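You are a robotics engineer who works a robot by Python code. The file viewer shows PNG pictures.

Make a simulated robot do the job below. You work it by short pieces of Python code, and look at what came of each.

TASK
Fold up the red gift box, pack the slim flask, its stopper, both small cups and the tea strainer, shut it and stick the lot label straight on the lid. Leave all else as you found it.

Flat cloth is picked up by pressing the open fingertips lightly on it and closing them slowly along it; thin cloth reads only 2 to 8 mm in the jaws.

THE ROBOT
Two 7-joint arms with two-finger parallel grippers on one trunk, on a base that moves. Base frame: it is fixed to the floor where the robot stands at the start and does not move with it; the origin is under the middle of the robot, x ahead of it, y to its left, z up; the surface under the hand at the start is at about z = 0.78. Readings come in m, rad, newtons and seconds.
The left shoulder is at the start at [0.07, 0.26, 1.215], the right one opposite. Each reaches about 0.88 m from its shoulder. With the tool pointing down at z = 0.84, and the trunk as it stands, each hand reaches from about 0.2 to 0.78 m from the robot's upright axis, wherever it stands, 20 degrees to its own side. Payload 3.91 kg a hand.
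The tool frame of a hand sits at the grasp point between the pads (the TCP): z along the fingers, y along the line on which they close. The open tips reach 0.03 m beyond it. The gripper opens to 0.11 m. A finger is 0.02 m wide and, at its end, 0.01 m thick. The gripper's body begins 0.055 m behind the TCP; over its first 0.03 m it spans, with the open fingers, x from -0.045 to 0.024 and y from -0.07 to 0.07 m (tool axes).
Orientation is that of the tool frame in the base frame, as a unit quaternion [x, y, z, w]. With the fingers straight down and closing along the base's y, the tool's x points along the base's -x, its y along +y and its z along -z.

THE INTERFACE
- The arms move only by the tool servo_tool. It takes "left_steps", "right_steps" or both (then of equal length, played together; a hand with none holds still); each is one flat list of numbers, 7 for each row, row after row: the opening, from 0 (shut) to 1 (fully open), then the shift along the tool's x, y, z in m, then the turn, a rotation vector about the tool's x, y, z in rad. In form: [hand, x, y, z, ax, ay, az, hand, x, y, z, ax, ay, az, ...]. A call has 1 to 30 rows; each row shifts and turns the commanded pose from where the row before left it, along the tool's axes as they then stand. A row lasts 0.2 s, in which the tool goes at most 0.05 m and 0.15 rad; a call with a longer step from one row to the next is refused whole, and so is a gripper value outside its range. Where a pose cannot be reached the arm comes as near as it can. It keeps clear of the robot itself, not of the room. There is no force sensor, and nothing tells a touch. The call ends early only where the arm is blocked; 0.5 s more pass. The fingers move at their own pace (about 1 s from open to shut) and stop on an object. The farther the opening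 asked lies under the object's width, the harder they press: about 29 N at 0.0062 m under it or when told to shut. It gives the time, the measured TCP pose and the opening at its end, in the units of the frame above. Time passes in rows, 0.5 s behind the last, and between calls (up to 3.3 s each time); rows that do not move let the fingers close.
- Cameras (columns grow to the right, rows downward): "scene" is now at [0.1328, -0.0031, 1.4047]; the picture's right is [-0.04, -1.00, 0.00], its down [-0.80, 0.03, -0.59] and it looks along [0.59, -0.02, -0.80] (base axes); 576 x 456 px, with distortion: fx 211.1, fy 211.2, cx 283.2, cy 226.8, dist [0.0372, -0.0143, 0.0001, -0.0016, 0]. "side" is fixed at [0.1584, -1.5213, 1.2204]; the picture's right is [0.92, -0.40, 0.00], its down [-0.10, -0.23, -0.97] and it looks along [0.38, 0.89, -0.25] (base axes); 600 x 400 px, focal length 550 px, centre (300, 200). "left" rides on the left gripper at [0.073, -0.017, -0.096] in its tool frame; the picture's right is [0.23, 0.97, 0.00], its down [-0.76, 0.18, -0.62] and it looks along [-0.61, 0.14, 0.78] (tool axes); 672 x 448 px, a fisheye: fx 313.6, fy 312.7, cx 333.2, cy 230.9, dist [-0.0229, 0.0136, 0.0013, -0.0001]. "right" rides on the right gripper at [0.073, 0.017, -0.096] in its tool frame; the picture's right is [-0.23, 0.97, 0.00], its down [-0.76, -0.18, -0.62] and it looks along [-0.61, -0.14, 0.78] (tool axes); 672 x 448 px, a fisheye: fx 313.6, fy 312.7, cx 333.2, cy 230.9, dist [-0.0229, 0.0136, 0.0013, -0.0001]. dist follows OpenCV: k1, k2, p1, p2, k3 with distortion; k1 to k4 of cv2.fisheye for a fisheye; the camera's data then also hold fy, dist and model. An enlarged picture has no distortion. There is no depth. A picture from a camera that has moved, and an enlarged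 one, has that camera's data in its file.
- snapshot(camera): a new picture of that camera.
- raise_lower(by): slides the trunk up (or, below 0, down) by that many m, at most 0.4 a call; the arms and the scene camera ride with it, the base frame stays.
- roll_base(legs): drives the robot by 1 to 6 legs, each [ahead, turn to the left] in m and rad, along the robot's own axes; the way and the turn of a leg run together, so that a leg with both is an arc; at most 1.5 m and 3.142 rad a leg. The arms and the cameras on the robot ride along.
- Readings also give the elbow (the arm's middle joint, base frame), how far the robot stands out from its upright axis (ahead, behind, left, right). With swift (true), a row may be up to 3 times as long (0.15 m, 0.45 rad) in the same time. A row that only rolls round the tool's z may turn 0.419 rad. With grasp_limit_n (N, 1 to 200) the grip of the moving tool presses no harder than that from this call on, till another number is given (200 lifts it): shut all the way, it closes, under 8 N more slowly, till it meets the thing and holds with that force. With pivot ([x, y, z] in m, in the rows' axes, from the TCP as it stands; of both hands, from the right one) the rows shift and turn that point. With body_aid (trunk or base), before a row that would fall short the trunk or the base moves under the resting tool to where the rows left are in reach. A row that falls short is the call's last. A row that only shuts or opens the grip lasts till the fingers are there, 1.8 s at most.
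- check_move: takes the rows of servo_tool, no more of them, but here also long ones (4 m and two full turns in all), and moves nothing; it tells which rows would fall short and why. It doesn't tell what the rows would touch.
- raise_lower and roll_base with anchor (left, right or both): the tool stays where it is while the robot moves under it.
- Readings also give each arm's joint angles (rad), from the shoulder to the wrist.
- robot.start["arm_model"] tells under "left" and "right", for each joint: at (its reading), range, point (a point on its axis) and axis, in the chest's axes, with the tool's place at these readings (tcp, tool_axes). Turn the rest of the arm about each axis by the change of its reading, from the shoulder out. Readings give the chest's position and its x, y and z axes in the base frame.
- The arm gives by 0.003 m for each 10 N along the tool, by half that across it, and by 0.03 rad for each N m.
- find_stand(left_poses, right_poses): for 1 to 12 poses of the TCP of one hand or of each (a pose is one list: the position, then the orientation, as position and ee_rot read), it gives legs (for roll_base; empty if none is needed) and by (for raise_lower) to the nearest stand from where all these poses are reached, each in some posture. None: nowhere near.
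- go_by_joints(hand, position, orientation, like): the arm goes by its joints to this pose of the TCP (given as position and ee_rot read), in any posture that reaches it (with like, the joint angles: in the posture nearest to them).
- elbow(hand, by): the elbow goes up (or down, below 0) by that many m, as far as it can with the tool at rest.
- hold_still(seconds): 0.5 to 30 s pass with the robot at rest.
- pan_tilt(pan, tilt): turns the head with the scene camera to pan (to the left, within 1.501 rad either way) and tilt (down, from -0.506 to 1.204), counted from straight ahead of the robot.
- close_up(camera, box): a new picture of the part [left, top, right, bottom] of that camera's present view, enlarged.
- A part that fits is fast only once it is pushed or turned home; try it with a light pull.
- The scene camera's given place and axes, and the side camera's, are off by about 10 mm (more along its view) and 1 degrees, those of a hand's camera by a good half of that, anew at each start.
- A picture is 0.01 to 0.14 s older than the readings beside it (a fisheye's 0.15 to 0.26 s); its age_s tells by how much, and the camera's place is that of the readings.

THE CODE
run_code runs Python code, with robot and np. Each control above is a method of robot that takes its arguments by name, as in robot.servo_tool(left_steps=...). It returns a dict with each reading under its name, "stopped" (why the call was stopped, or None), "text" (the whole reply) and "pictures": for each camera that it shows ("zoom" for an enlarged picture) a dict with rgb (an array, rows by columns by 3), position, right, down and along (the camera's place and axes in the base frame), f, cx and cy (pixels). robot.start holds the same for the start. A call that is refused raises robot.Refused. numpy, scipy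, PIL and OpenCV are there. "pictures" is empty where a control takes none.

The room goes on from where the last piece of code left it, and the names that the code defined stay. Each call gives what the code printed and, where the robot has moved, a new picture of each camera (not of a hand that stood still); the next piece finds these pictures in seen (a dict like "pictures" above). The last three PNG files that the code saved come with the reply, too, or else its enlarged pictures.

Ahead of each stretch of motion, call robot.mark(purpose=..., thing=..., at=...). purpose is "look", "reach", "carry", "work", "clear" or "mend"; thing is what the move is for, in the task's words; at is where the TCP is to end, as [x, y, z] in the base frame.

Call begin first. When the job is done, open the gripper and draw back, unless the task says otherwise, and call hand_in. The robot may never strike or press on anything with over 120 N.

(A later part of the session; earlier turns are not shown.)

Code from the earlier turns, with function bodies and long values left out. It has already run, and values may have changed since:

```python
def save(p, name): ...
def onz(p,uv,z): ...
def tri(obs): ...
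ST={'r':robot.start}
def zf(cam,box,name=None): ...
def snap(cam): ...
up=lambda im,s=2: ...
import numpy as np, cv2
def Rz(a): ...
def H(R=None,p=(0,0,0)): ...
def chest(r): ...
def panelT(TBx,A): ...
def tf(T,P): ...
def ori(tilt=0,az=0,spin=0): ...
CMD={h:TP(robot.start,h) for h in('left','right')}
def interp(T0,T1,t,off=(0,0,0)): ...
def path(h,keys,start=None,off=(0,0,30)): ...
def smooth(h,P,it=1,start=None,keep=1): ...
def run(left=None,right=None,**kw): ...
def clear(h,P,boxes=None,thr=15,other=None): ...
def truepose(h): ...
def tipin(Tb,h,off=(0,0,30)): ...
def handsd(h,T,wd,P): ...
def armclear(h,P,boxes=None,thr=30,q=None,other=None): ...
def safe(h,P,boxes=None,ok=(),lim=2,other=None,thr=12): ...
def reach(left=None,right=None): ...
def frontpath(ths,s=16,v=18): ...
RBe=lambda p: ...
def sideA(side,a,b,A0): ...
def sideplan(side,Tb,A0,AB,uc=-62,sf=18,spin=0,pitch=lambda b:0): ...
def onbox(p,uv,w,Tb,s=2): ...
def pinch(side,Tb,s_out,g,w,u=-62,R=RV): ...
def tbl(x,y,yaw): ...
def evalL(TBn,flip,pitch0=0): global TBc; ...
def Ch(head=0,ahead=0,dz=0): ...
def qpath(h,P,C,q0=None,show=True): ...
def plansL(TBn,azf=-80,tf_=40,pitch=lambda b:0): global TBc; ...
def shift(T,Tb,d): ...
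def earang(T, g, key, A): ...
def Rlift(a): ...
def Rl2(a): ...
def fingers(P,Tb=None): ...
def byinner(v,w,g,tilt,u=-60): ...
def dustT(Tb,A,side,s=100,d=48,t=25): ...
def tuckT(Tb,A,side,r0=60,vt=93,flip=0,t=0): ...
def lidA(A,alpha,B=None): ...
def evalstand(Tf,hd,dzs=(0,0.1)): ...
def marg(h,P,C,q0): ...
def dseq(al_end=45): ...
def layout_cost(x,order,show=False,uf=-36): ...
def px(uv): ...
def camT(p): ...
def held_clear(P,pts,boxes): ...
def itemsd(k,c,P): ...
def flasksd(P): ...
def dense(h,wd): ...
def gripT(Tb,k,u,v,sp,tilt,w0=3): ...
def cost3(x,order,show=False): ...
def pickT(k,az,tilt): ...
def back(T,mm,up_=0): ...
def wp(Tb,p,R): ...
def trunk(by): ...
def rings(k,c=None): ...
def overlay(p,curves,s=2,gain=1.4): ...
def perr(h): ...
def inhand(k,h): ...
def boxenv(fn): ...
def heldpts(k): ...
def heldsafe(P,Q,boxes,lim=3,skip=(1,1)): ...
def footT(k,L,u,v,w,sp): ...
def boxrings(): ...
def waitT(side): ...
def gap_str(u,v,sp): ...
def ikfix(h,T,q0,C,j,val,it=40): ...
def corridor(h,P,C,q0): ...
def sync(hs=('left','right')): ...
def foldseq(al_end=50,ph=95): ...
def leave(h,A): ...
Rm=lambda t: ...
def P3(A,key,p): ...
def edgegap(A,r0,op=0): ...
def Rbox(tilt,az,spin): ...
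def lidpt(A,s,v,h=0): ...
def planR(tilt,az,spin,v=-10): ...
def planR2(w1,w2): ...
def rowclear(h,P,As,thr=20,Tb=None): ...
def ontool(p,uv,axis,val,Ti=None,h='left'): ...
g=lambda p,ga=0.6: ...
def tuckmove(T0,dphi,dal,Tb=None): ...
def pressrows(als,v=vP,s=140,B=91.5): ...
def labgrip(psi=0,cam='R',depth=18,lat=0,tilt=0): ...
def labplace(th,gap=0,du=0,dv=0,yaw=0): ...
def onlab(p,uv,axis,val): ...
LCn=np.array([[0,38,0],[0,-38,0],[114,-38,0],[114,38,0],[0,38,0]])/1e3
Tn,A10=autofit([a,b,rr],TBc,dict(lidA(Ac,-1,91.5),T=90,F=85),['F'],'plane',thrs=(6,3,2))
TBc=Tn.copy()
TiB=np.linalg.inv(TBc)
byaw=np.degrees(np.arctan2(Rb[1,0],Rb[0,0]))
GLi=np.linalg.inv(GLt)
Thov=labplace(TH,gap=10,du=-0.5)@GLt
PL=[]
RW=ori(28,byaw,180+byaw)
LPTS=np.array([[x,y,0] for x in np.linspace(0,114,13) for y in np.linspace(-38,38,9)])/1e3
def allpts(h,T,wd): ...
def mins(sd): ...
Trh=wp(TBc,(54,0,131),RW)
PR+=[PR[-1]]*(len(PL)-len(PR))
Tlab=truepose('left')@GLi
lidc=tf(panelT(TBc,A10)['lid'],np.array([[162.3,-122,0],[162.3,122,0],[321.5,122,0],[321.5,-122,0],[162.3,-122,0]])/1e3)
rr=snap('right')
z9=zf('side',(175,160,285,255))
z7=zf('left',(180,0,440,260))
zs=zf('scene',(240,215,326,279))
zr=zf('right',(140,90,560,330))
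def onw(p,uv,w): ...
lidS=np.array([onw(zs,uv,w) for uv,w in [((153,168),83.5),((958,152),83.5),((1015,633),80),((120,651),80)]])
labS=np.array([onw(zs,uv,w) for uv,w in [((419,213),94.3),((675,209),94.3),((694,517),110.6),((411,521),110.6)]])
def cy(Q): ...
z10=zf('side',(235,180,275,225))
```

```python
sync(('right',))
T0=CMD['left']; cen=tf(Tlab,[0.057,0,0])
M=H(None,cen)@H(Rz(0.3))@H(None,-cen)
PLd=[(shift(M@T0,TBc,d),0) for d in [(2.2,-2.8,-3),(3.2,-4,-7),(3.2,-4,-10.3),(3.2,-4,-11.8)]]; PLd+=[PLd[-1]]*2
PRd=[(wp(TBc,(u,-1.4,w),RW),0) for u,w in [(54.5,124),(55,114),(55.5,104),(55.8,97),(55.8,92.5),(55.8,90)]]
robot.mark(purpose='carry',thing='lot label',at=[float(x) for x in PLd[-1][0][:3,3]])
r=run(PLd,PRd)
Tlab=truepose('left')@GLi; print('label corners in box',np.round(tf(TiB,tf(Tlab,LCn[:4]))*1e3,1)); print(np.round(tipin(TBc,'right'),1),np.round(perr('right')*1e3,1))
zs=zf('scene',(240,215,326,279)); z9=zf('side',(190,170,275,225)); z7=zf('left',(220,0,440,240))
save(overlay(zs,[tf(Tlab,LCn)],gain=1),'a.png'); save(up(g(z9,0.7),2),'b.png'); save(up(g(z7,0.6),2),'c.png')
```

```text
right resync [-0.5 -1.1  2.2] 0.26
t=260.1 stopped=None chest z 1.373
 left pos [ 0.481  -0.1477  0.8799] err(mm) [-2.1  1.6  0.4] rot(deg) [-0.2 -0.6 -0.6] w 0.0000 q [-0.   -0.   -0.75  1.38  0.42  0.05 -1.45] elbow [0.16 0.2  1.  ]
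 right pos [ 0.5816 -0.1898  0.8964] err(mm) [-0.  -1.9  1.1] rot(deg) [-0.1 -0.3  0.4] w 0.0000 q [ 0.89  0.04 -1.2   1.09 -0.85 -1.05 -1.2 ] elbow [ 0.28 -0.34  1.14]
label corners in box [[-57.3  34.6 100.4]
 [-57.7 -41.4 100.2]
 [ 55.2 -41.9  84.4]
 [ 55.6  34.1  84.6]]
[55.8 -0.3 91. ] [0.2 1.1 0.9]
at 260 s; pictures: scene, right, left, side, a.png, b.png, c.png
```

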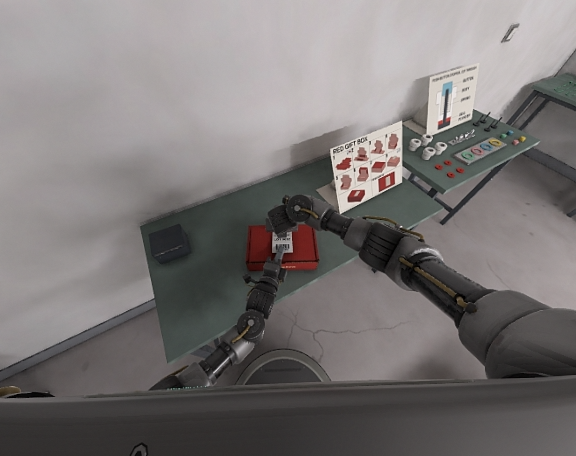

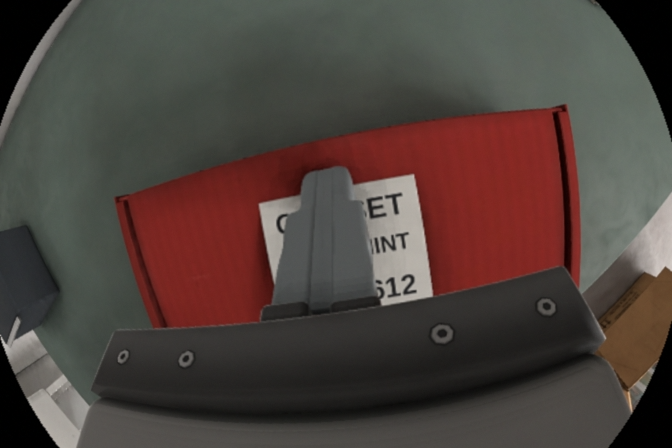

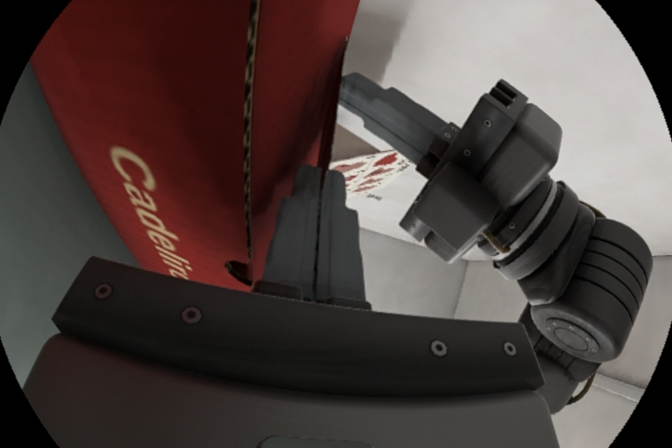

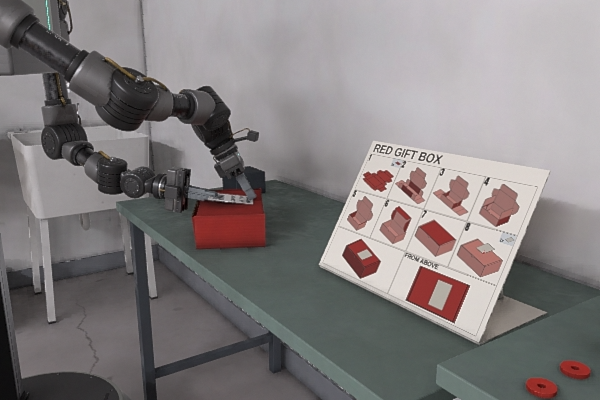

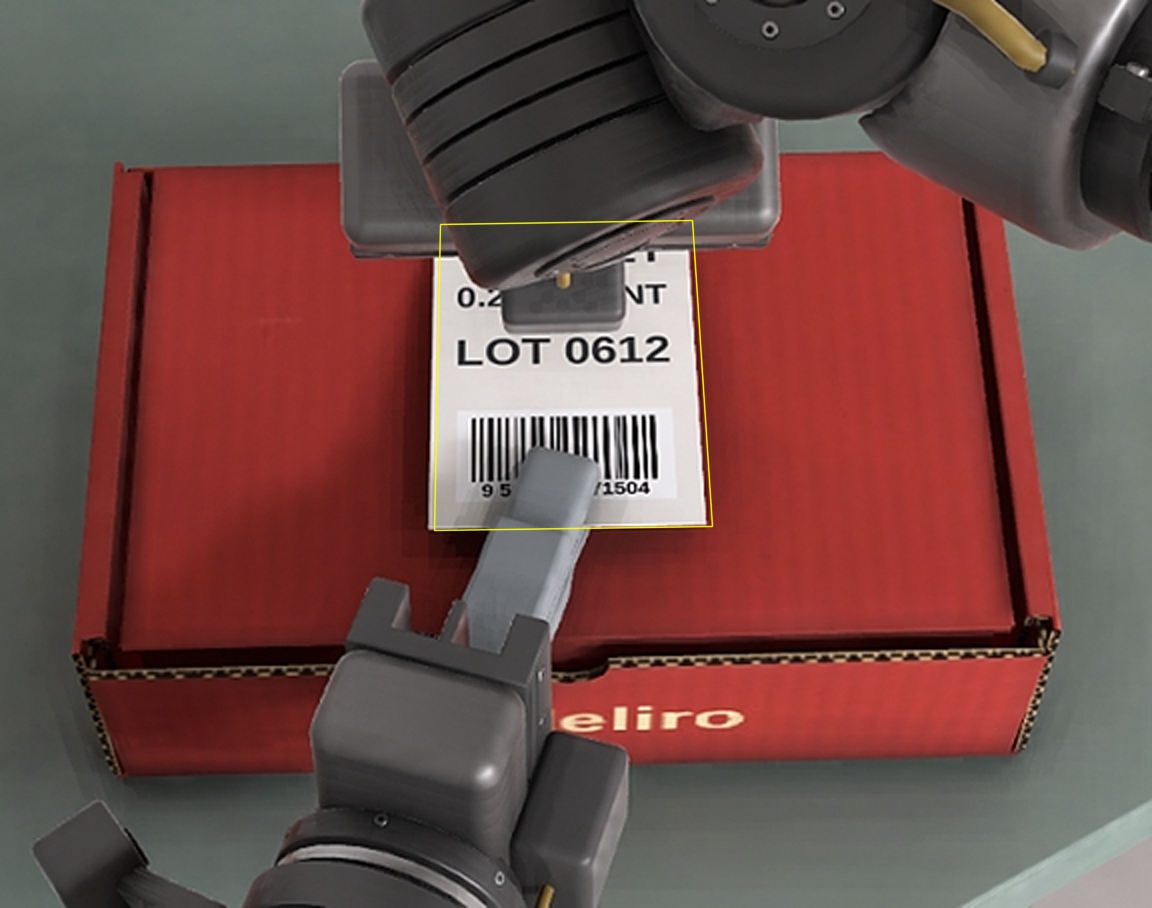

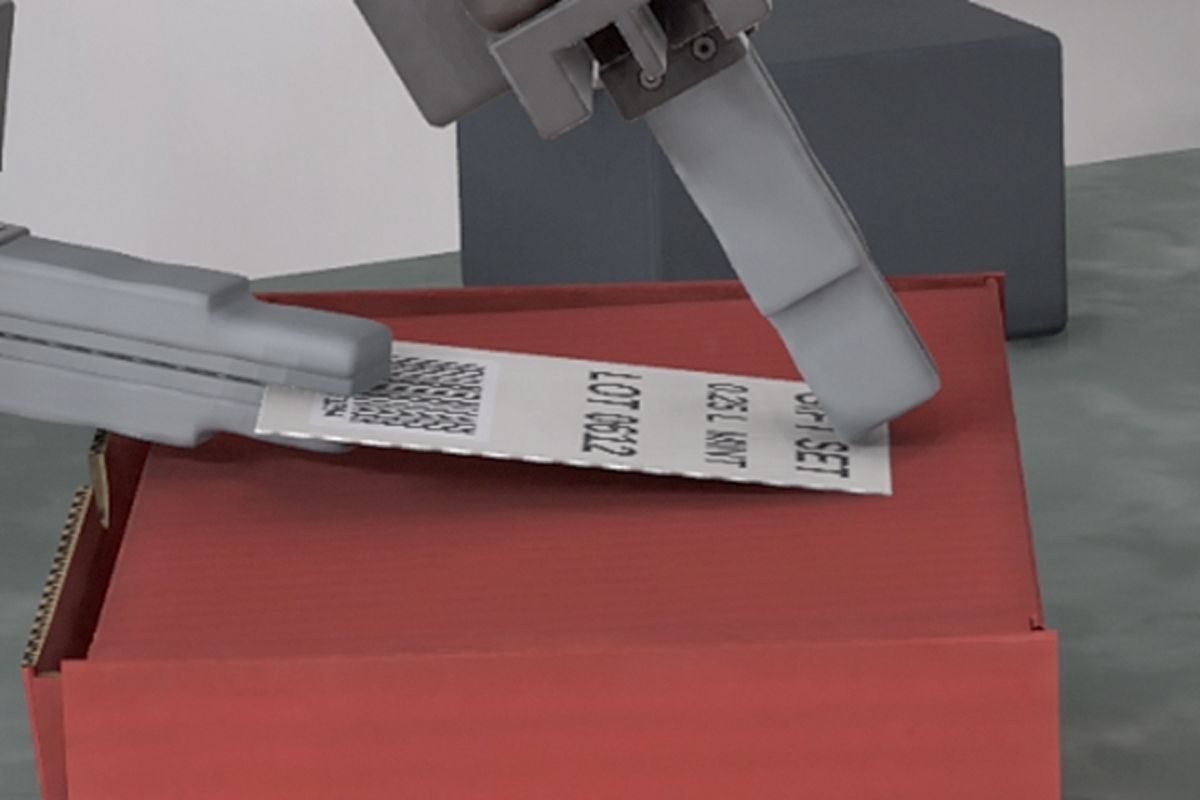

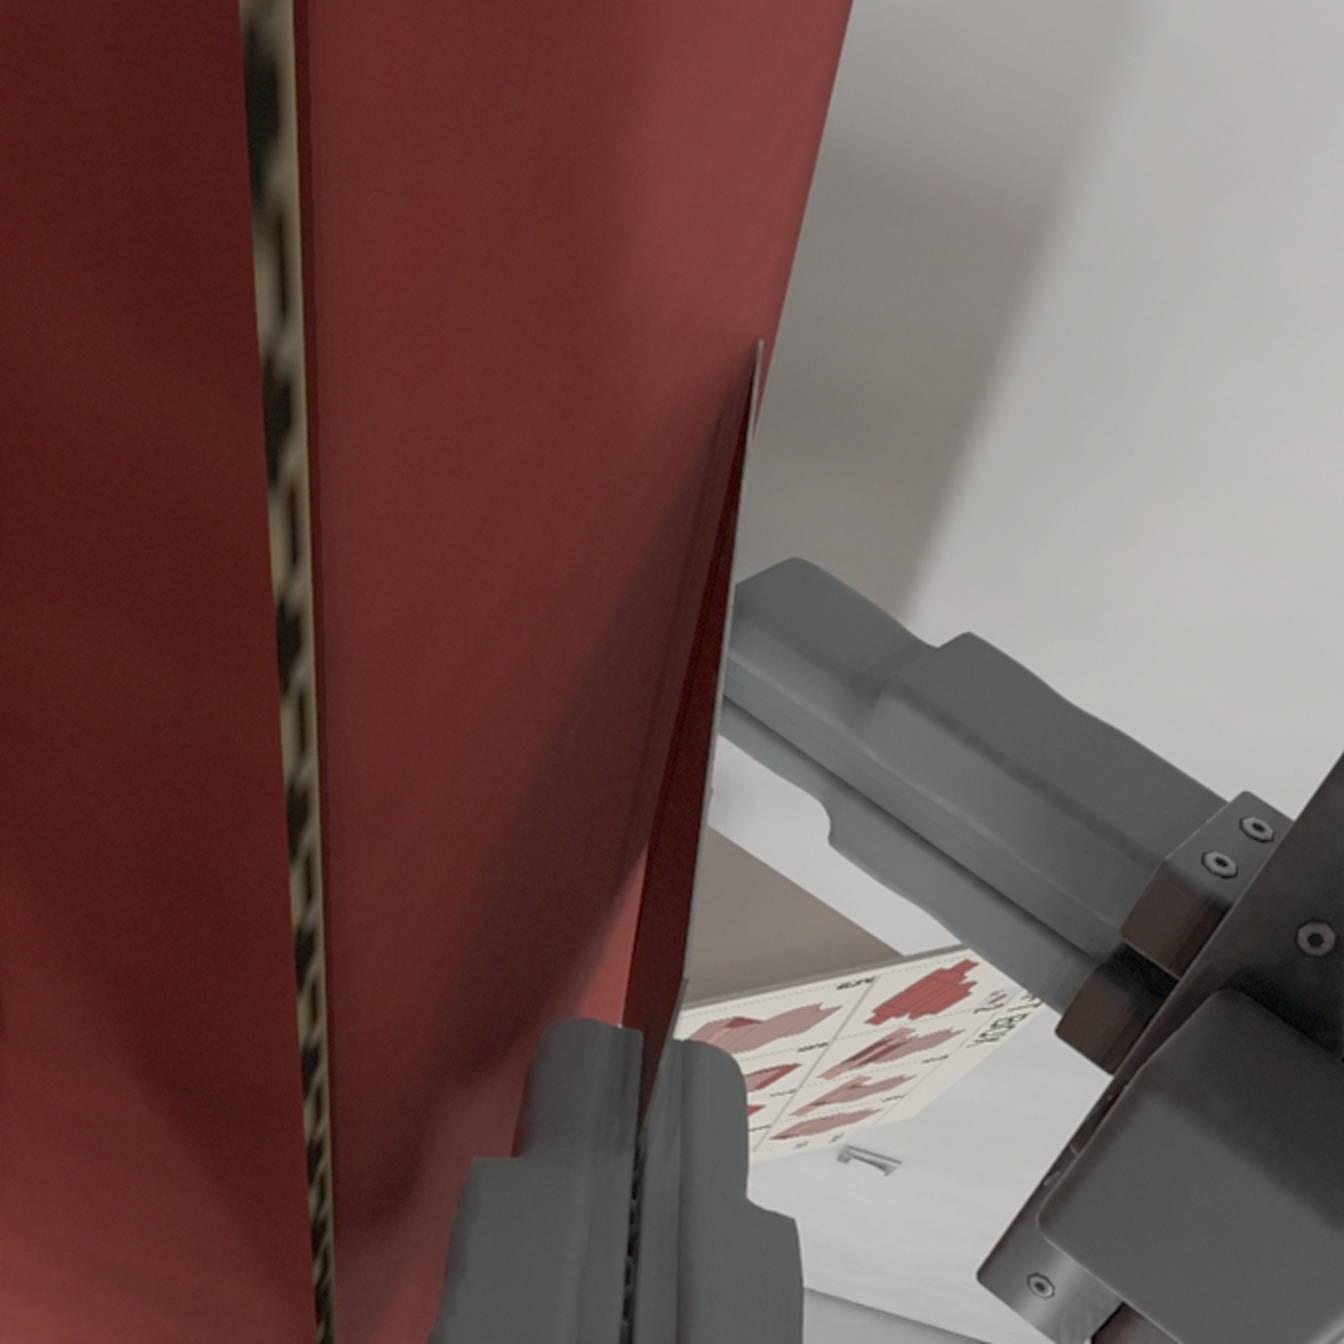

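```python
T0=CMD['left']; ax=Tlab[:3,0]
def along(mm,upmm=0): return H(None,-ax*mm/1e3+np.array([0,0,upmm/1e3]))@T0
PLo=[(along(0),0),(along(0,0.5),5/110),(along(0,1),5/110),(along(9,1),5/110),(along(22,1),5/110),(along(38,2),5/110),(along(56,5),5/110)]
PRo=[(wp(TBc,(55.8,-1.4,w),RW),0) for w in (88.8,88.4,88.3,88.2,88.0,87.8,87.6)]
reach(PLo,PRo)
robot.mark(purpose='clear',thing='lot label',at=[float(x) for x in PLo[-1][0][:3,3]])
r=run(PLo,PRo)
print(np.round(tipin(TBc,'right'),1),np.round(perr('right')*1e3,1))
zs=zf('scene',(240,215,326,279)); z9=zf('side',(180,170,275,230)); z7=zf('left',(200,20,420,260))
save(up(g(zs,0.8),2),'a.png'); save(up(g(z9,0.7),2),'b.png'); save(up(g(z7,0.6),2),'c.png')
```

```text
7 rows: every row is in reach
t=262.3 stopped=None chest z 1.373
 left pos [ 0.4275 -0.1313  0.8932] err(mm) [-2.8  0.9  1. ] rot(deg) [ 0.1 -0.4 -0.4] w 0.0041 q [-0.13  0.04 -0.8   1.55  0.47  0.01 -1.52] elbow [0.12 0.23 0.99]
 right pos [ 0.5823 -0.1872  0.8957] err(mm) [0.7 0.7 2.8] rot(deg) [-0.3 -0.3  0.5] w 0.0000 q [ 0.89  0.03 -1.2   1.08 -0.84 -1.05 -1.2 ] elbow [ 0.29 -0.34  1.14]
[54.  -0.2 89.7] [-1.5  1.7  2. ]
at 262 s; pictures: scene, left, side, a.png, b.png, c.png
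```

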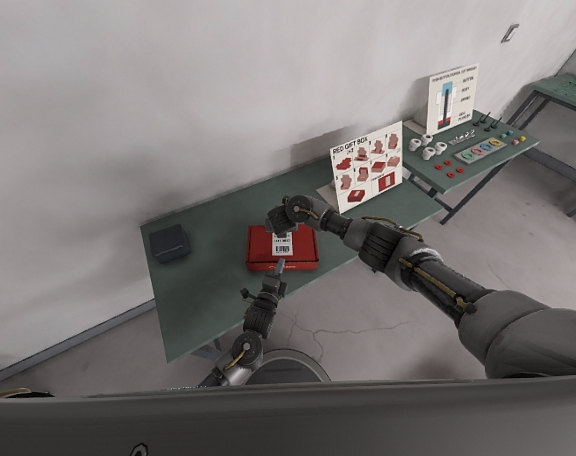

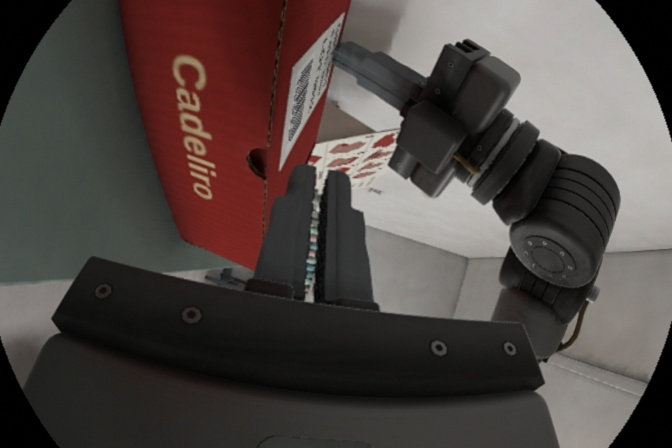

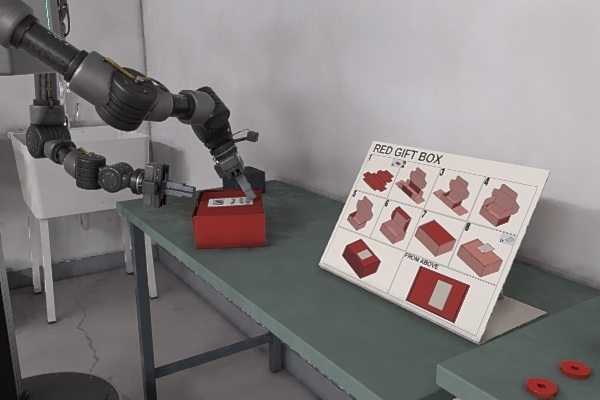

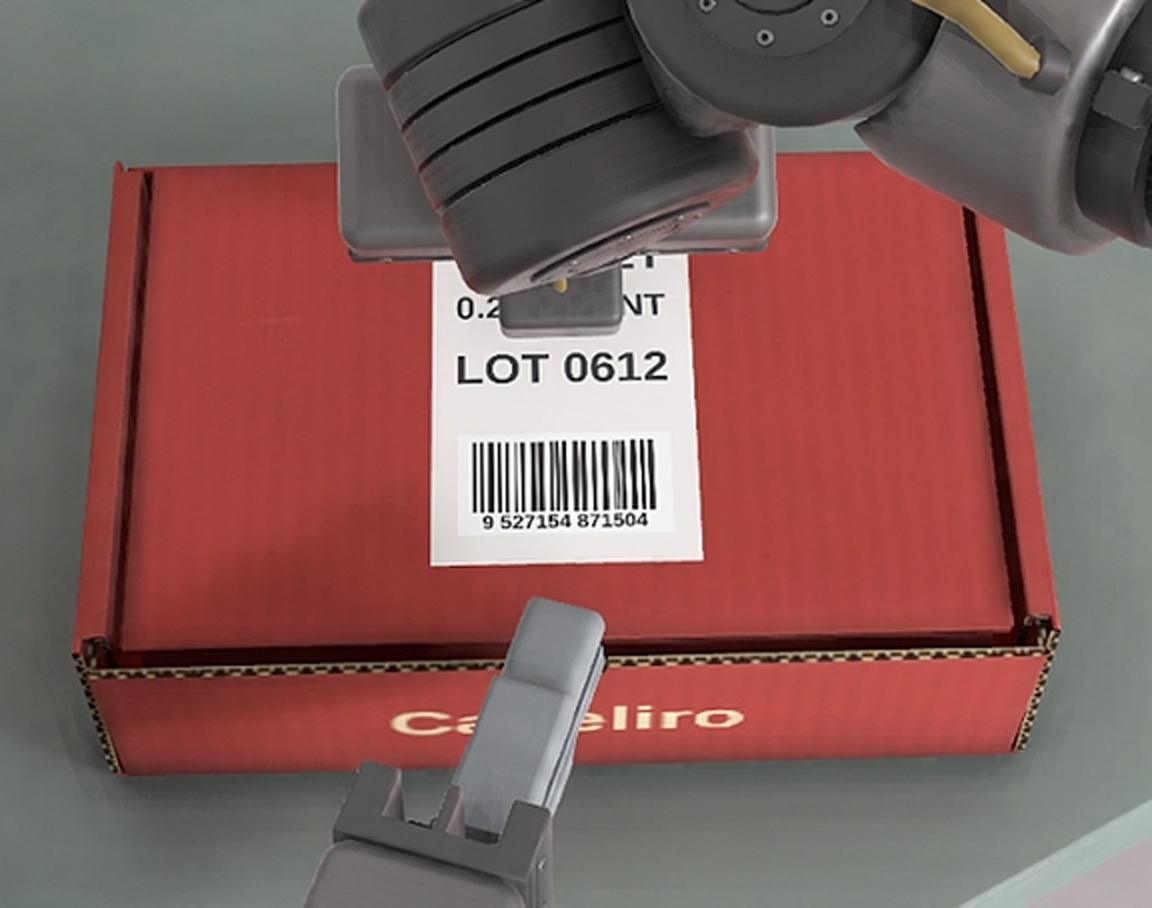

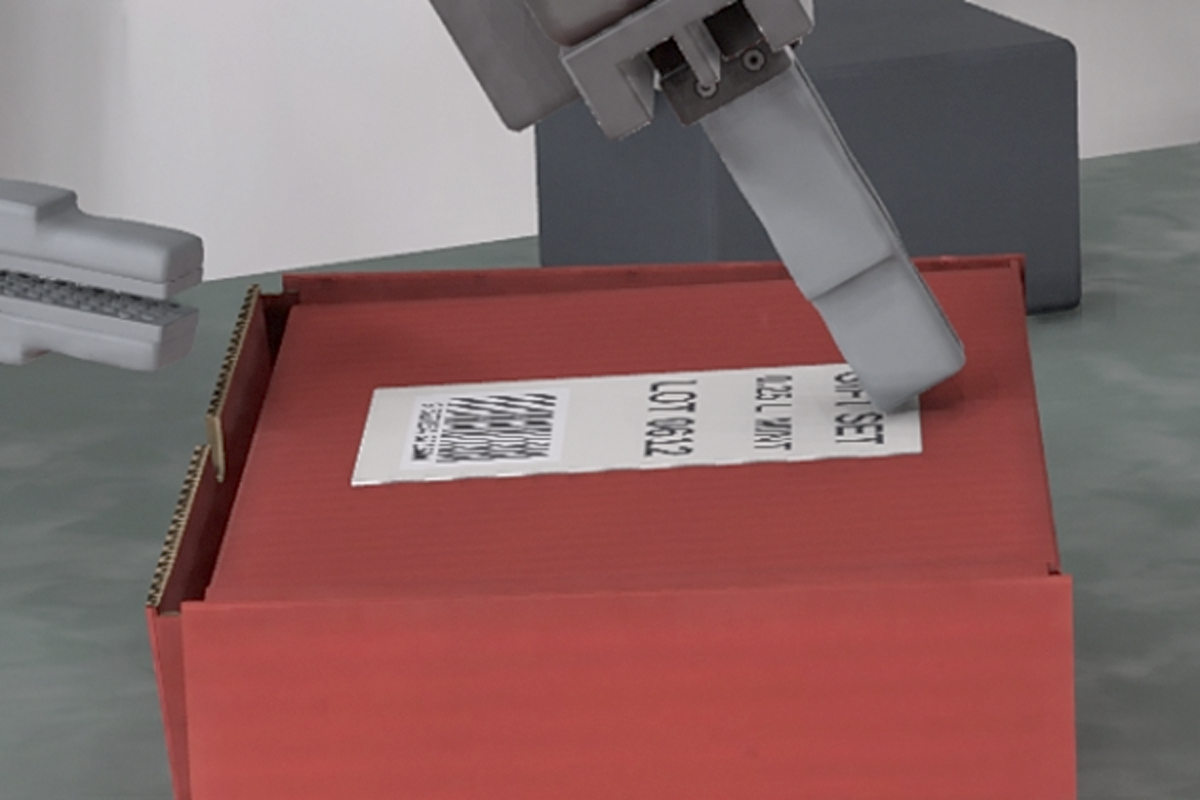

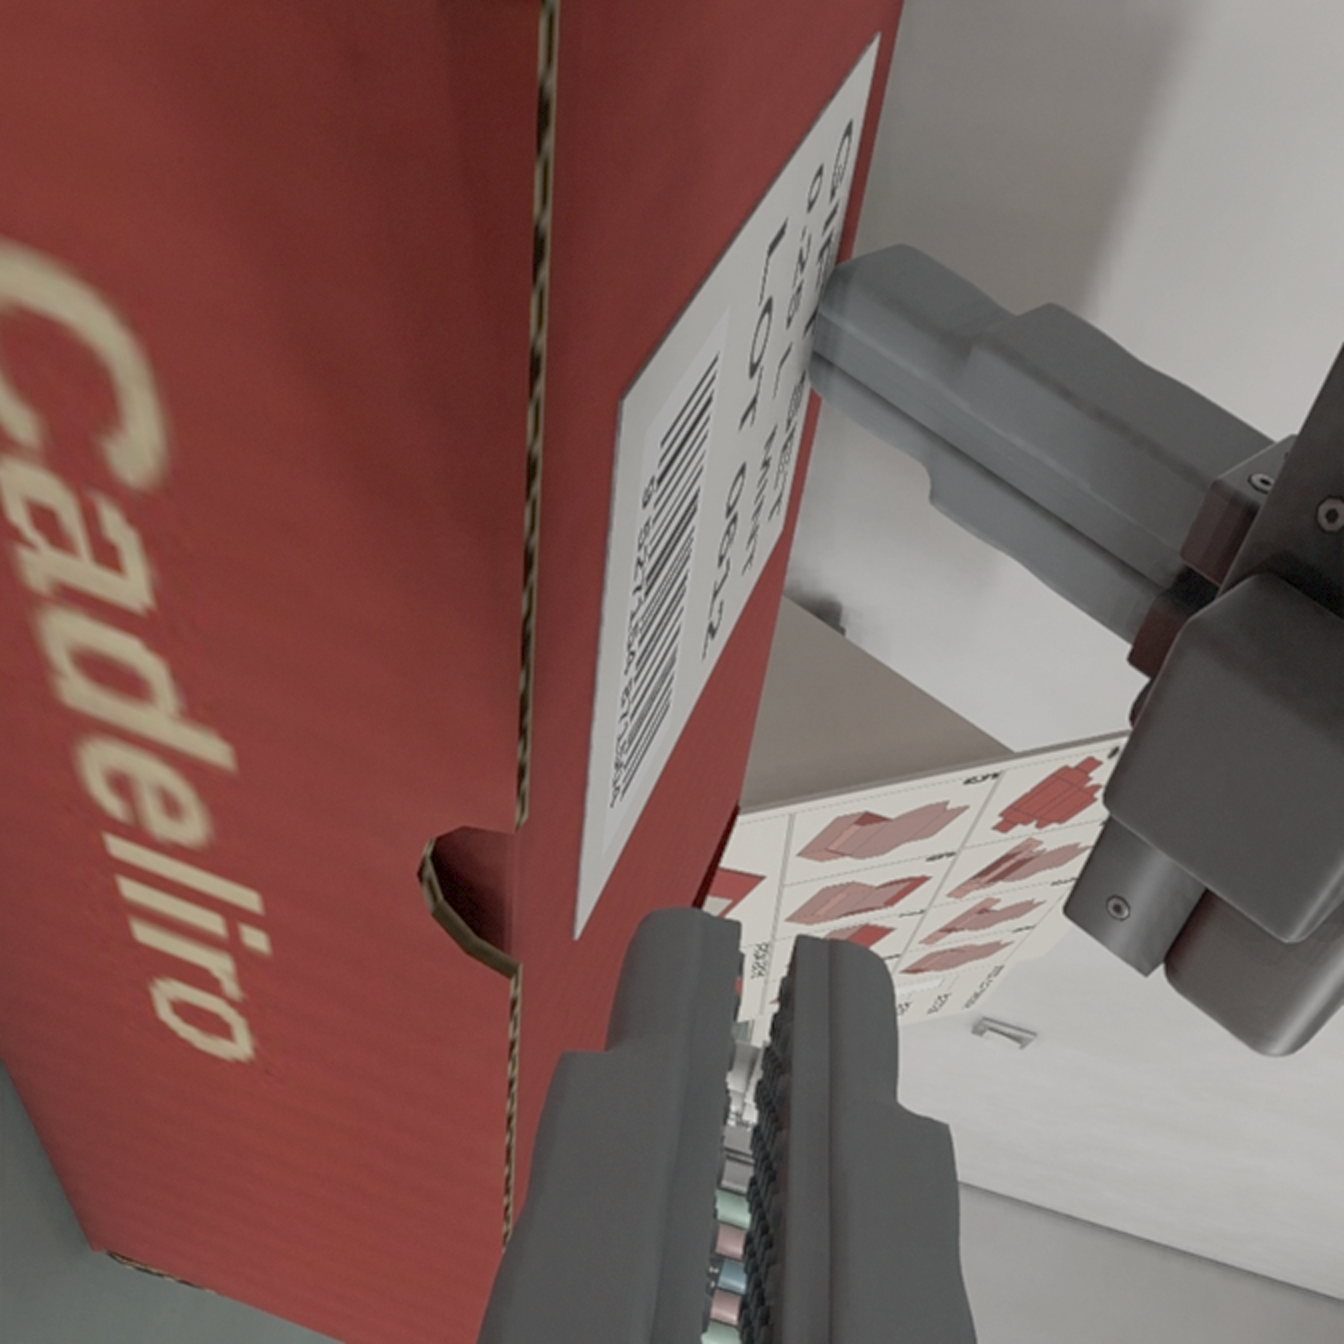

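```python
zs0=zs
sync(('left',))
seq=[(55,92.5),(47,96),(32,97),(17,96),(9,92.5),(8,88.5),(8,86),(8,85),(8,85),(8,85),(8,85),(8,85),(7.5,86.5),(5,86.8),(2,86.8)]
PRd=[(wp(TBc,(u,-1.4,w),RW),0) for u,w in seq]
T0=CMD['left']; Rz0=T0[:3,:3]
W1=wp(TBc,(-112,40,135),Rz0); W2=wp(TBc,(-120,235,185),Rz(12)@Rz0)
PLb=smooth('left',path('left',[(W1,0.3,-4),(W2,1,-9)])); PLb+=[PLb[-1]]*(len(PRd)-len(PLb))
A10=dict(lidA(A10,-1.2,91.5),T=90)
safe('left',PLb,(TBc,A10),lim=8,thr=30); armclear('left',PLb,(TBc,A10),50)
print(min(mins(handsd('left',Ta,ga*0.11,allpts('right',Tb_,0))) for (Ta,ga),(Tb_,_) in zip(PLb,PRd)))
reach(PLb,PRd)
robot.mark(purpose='work',thing='lot label',at=[float(x) for x in PRd[-1][0][:3,3]])
r=run(PLb,PRd)
print(np.round(tipin(TBc,'right'),1),np.round(perr('right')*1e3,1))
zs=zf('scene',(240,215,326,279)); z9b=zf('side',(180,170,275,230))
save(up(g(zs,0.8),2),'a.png'); save(up(g(z9b,0.7),2),'b.png')
```

```text
left resync [-3.4  2.6  2.2] 0.67
left gaps: {'f-/F': (19.7, 0), 'f-/lid': (26.9, 0), 'f-/T': (26.9, 0)}
left arm gaps {} max ik err 0.0000 q end [-0.32  0.48 -0.62  2.04  0.59 -0.18 -1.34] q range [-0.32  0.07 -0.8   1.6   0.48 -0.18 -1.52] [-0.14  0.48 -0.62  2.04  0.59 -0.01 -1.34]
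39.25371125390098
15 rows: every row is in reach
t=265.7 stopped=None chest z 1.373
 left pos [0.4716 0.0989 0.9637] err(mm) [-0.4  0.4 -4.3] rot(deg) [-0.4  0.1  0.1] w 0.1101 q [-0.35  0.44 -0.56  2.04  0.53 -0.17 -1.35] elbow [0.1  0.39 1.04]
 right pos [ 0.533  -0.1711  0.8937] err(mm) [2.6 0.5 1.6] rot(deg) [-0.3 -0.6  0.4] w 0.0000 q [ 0.8   0.08 -1.17  1.3  -0.96 -1.2  -1.07] elbow [ 0.26 -0.35  1.11]
[ 4.6  0.1 88.4] [2.6 0.8 1.4]
at 266 s; pictures: scene, right, left, side, a.png, b.png
```

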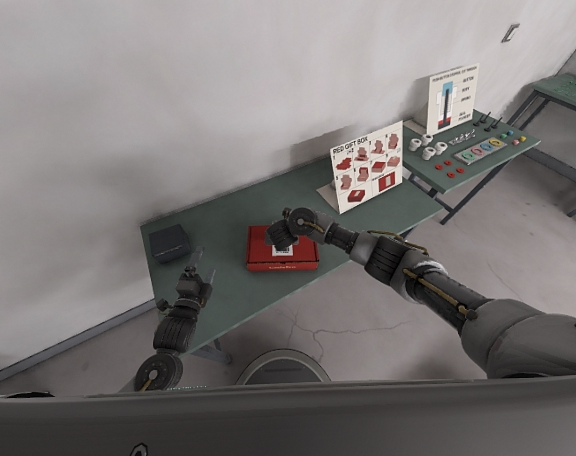

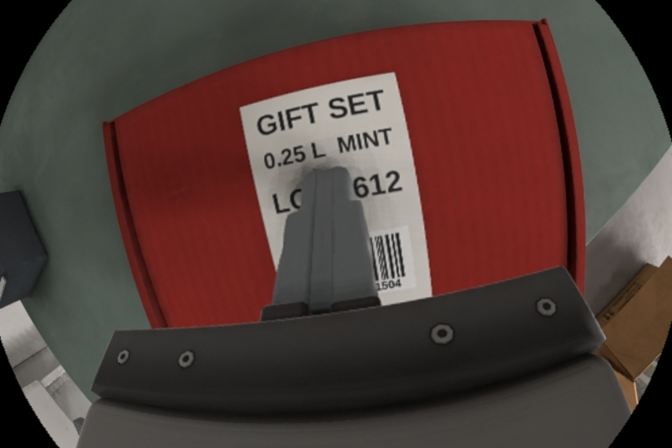

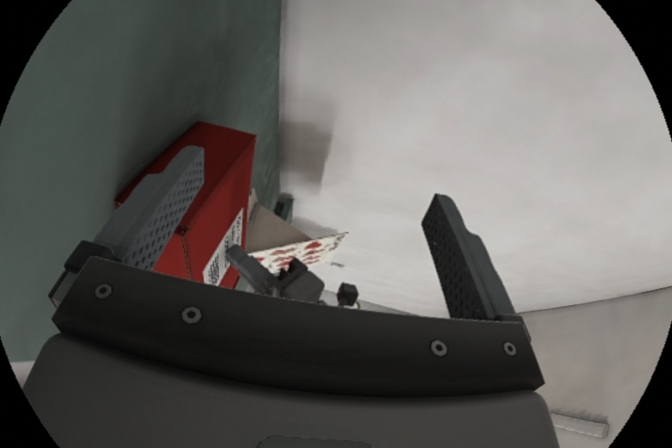

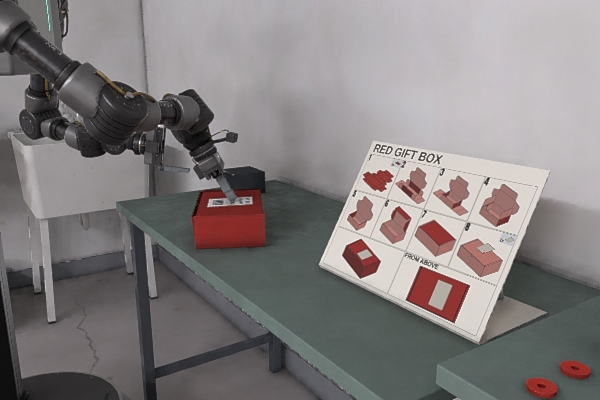

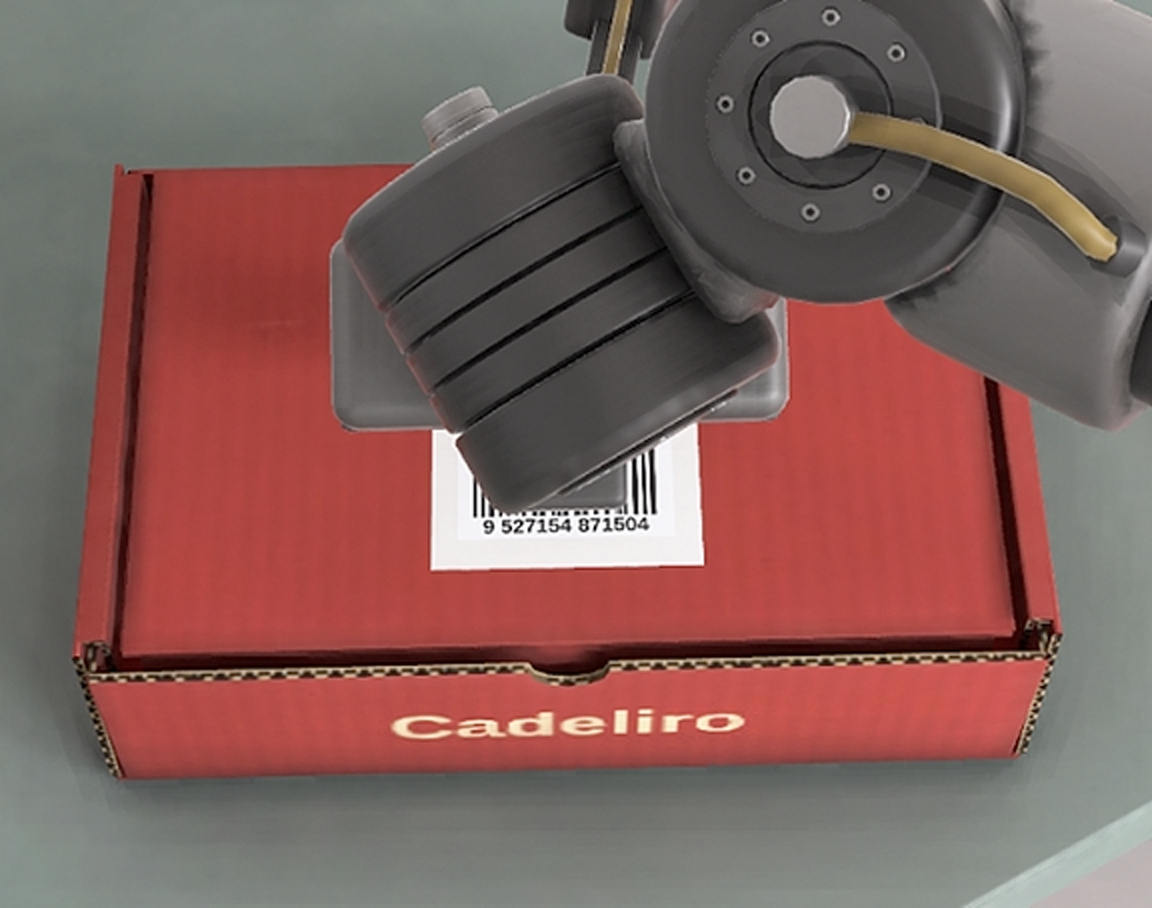

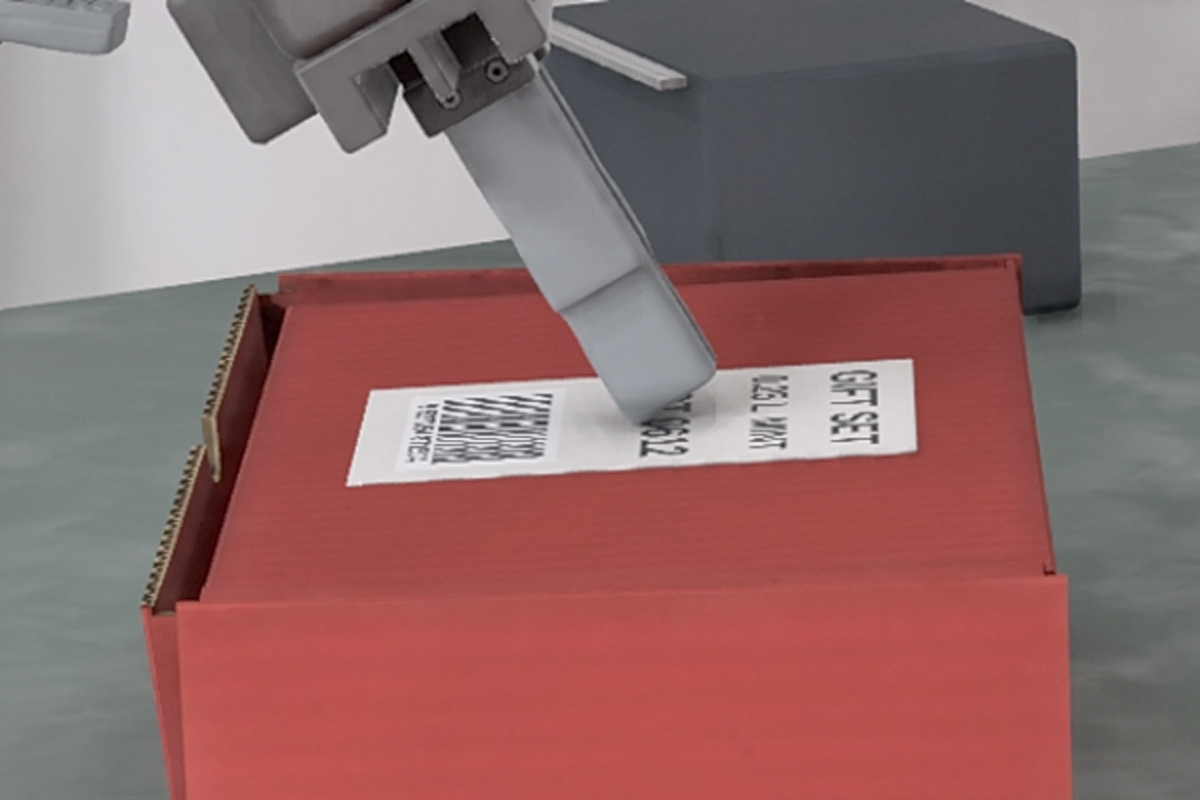

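```python
seq=[(2,92,0),(-8,96,0.1),(-22,96,0.22),(-34,93,0.28),(-38,88.5,0.28),(-38,85.8,0.28),(-38,84.6,0.28),(-38,84.6,0.28),(-38,84.6,0.28),(-38,84.6,0.28),(-38,84.6,0.28)]
PRd=[(wp(TBc,(u,-1.4,w),RW),o) for u,w,o in seq]
Rend=ori(35,byaw+15,180+byaw+5)
PRb=path('right',[(wp(TBc,(-38,-2,94),RW),0.28,-1),(wp(TBc,(-42,-30,140),RW),0.5,-3),(wp(TBc,(-70,-240,205),Rend),1,-9)],start=PRd[-1])
PRb=[PRb[0]]+smooth('right',PRb[1:],start=PRb[0])
C=chest(ST['r']); qR=np.array(ST['r']['right_joint angles'])
clear('right',PRb[1:],(TBc,A10),40); armclear('right',PRb,(TBc,A10),80); qpath('right',PRd+PRb,C,qR)
reach(None,PRd+PRb)
robot.mark(purpose='work',thing='lot label',at=[float(x) for x in PRd[-1][0][:3,3]])
r=run(None,PRd)
print(np.round(tipin(TBc,'right'),1),np.round(perr('right')*1e3,1))
z9b=zf('side',(180,170,275,230)); save(up(g(z9b,0.7),2),'b.png')
```

```text
right gaps: {'f+/lid': (22.9, 0), 'f-/lid': (22.9, 0), 'f+/T': (39.2, 0), 'f-/T': (39.2, 0)}
right arm gaps {} max ik err 0.0301 q end [ 0.14 -0.39  0.49  2.16 -0.78 -1.63 -2.99] q range [ 0.12 -0.39 -1.04  1.43 -1.42 -1.69 -2.99] [ 0.68  0.07  0.49  2.16 -0.74 -1.35 -0.96]
   err 0.0301 margin [1.27 0.01 1.44 0.35 0.08 0.32 0.01] q0 [ 0.79  0.07 -1.13  1.3  -1.   -1.22 -1.06] q1 [ 0.14 -0.39  0.49  2.16 -0.78 -1.63 -2.99]
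24 rows: right hand would fall short: row 22, 23, 24 (row 22: the arm would meet the robot's body; short by 0.024 m and 0.017 rad; another posture of the arm reaches the last pose; with body_aid the robot looks for a place from which the rows are in reach)
Traceback (most recent call last):
  File "code177", line 8, in <module>
    reach(None,PRd+PRb)
    ~~~~~^^^^^^^^^^^^^^
  File "code42", line 18, in reach
    if 'every row is in reach' not in s: raise RuntimeError('reach')
                                         ^^^^^^^^^^^^^^^^^^^^^^^^^^^
RuntimeError: reach
at 266 s; pictures: scene, side
```

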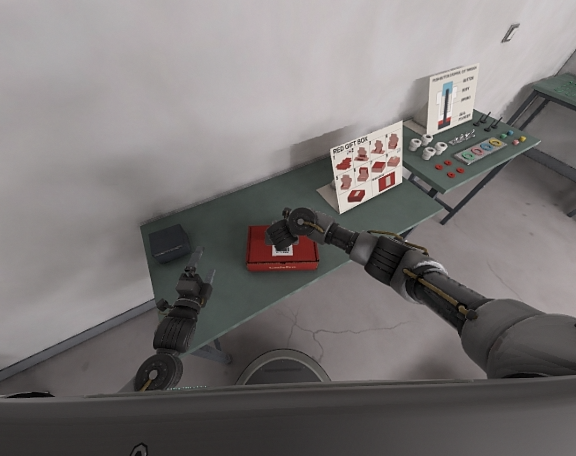

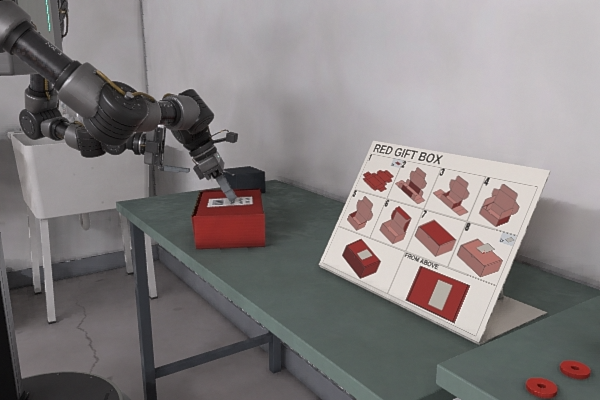

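```python
def retreat(tilt,daz,p):
    Rend=ori(tilt,byaw+daz,180+byaw+daz)
    Tm=wp(TBc,(-42,-28,135),interp(H(RW),H(Rend),0.25)[:3,:3])
    P=path('right',[(wp(TBc,(-38,-2,94),RW),0.28,-1),(Tm,0.5,-3),(wp(TBc,p,Rend),1,-9)],start=PRd[-1])
    return [P[0]]+smooth('right',P[1:],start=P[0])
for t_,d_,p_ in [(55,0,(-40,-220,190)),(55,25,(-40,-220,190)),(60,35,(-50,-220,190)),(65,15,(-50,-220,190))]:
    P=retreat(t_,d_,p_); print(t_,d_,len(P)); qpath('right',PRd+P,C,qR); clear('right',P[1:],(TBc,A10),60); armclear('right',P,(TBc,A10),100)
```

```text
55 0 13
   err 0.0001 margin [1.41 0.47 0.01 0.4  0.3  0.48 1.92] q0 [ 0.79  0.07 -1.13  1.3  -1.   -1.22 -1.06] q1 [ 1.56  0.34 -2.56  2.11 -0.62 -1.41 -0.05]
right gaps: {'f+/flask': (43.3, 0), 'f-/flask': (43.3, 0), 'f+/F': (43.7, 0), 'f-/F': (43.7, 0), 'f+/lid': (20.9, 0), 'f-/lid': (20.9, 0), 'f+/T': (38.2, 0), 'f-/T': (38.2, 0), 'f+/FR': (59.8, 4), 'f+/DR': (59.7, 4), 'f+/SR': (59.4, 4), 'f+/MR': (57.9, 4), 'f+/IR': (57.9, 4)}
right arm gaps {} max ik err 0.0001 q end [ 1.56  0.34 -2.56  2.11 -0.62 -1.41 -0.05] q range [ 0.57  0.07 -2.56  1.43 -1.23 -1.52 -1.02] [ 1.56  0.58 -0.9   2.11 -0.53 -1.35 -0.05]
55 25 13
   err 0.0000 margin [1.78 0.47 0.9  0.43 0.32 0.61 1.03] q0 [ 0.79  0.07 -1.13  1.3  -1.   -1.22 -1.06] q1 [ 0.84  0.99 -1.66  2.08  0.21 -0.74 -1.97]
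right gaps: {'f+/flask': (43.1, 0), 'f-/flask': (43.4, 0), 'f+/F': (44.2, 0), 'f-/F': (42.9, 0), 'f+/lid': (20.7, 0), 'f-/lid': (21.1, 0), 'f+/T': (38.7, 0), 'f-/T': (37.5, 0), 'f+/FR': (58.4, 4), 'f+/DR': (58.4, 4), 'f+/SR': (58.3, 4), 'f+/MR': (56.7, 4), 'f+/IR': (56.7, 4)}
right arm gaps {} max ik err 0.0000 q end [ 0.87  0.98 -1.69  2.08  0.22 -0.74 -1.96] q range [ 0.66  0.07 -1.7   1.43 -1.19 -1.38 -1.96] [ 0.92  0.98 -1.01  2.08  0.22 -0.74 -0.97]
60 35 13
   err 0.0000 margin [1.81 0.47 0.83 0.46 0.35 0.63 0.92] q0 [ 0.79  0.07 -1.13  1.3  -1.   -1.22 -1.06] q1 [ 0.85  1.04 -1.73  2.03  0.28 -0.46 -2.08]
right gaps: {'f+/flask': (43.0, 0), 'f-/flask': (43.5, 0), 'f+/F': (44.4, 0), 'f-/F': (42.6, 0), 'f+/lid': (20.5, 0), 'f-/lid': (21.1, 0), 'f+/T': (38.8, 0), 'f-/T': (37.2, 0), 'f+/FR': (57.5, 4), 'f+/DR': (57.4, 4), 'f+/SR': (57.4, 4), 'f+/MR': (55.8, 4), 'f+/IR': (55.8, 4)}
right arm gaps {} max ik err 0.0000 q end [ 0.87  1.04 -1.76  2.03  0.3  -0.46 -2.07] q range [ 0.68  0.07 -1.77  1.43 -1.15 -1.35 -2.07] [ 0.94  1.04 -1.04  2.05  0.3  -0.46 -0.97]
65 15 13
   err 0.0001 margin [1.58 0.47 0.01 0.46 0.18 0.59 0.69] q0 [ 0.79  0.07 -1.13  1.3  -1.   -1.22 -1.06] q1 [ 1.05  0.74 -2.36  2.05  1.26 -0.84 -2.31]
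right gaps: {'f+/flask': (43.0, 0), 'f-/flask': (43.3, 0), 'f+/F': (43.9, 0), 'f-/F': (43.2, 0), 'f+/lid': (20.6, 0), 'f-/lid': (20.9, 0), 'f+/T': (38.4, 0), 'f-/T': (37.8, 0), 'f+/FR': (58.2, 4), 'f+/DR': (58.2, 4), 'f+/SR': (58.0, 4), 'f+/MR': (56.4, 4), 'f+/IR': (56.4, 4)}
right arm gaps {} max ik err 0.0001 q end [ 1.05  0.74 -2.36  2.05  1.26 -0.84 -2.31] q range [ 0.67  0.07 -2.56  1.43 -1.14 -1.4  -2.31] [ 1.39  0.74 -1.04  2.05  1.29 -0.84 -0.93]
at 266 s; pictures: none, as the robot has not moved
```

```python
PRb=retreat(55,25,(-40,-220,190))
reach(None,PRd+PRb)
robot.mark(purpose='work',thing='lot label',at=[float(x) for x in PRd[-1][0][:3,3]])
r=run(None,PRd)
e=perr('right')*1e3; print(np.round(tipin(TBc,'right'),1),np.round(e,1))
z9b=zf('side',(180,170,275,230)); save(up(g(z9b,0.7),2),'a.png')
if r['stopped'] is None and e[2]>1.5:
    robot.mark(purpose='clear',thing='red gift box',at=[float(x) for x in PRb[-1][0][:3,3]])
    r=run(None,PRb)
zs=zf('scene',(240,215,326,279)); z9c=zf('side',(175,170,285,258))
save(up(g(zs,0.8),2),'b.png'); save(up(g(z9c,0.7),2),'c.png')
```

```text
24 rows: every row is in reach
t=267.9 stopped=None chest z 1.373
 left pos [0.4716 0.0989 0.9633] err(mm) [-0.4  0.4 -4.7] rot(deg) [-0.4  0.1  0.1] w 0.1101 q [-0.35  0.44 -0.56  2.03  0.53 -0.16 -1.35] elbow [0.1  0.4  1.03]
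 right pos [ 0.4932 -0.16    0.8913] err(mm) [ 1.  -0.5  1.4] rot(deg) [-0.1 -0.5  0.4] w 0.0310 q [ 0.71  0.09 -1.12  1.43 -1.08 -1.31 -0.97] elbow [ 0.24 -0.35  1.09]
[-36.5  -0.5  87.4] [1.4 0.4 2.7]
t=271.2 stopped=None chest z 1.373
 left pos [0.4724 0.0991 0.9638] err(mm) [ 0.4  0.6 -4.2] rot(deg) [-0.4  0.1  0.1] w 0.1101 q [-0.35  0.44 -0.56  2.03  0.53 -0.16 -1.35] elbow [0.09 0.4  1.03]
 right pos [ 0.4166 -0.3745  0.985 ] err(mm) [ 3.4  0.1 -1. ] rot(deg) [0.1 0.1 0.4] w 0.1101 q [ 0.89  0.98 -1.72  2.07  0.23 -0.72 -1.96] elbow [ 0.08 -0.61  1.22]
at 271 s; pictures: scene, right, side, a.png, b.png, c.png
```

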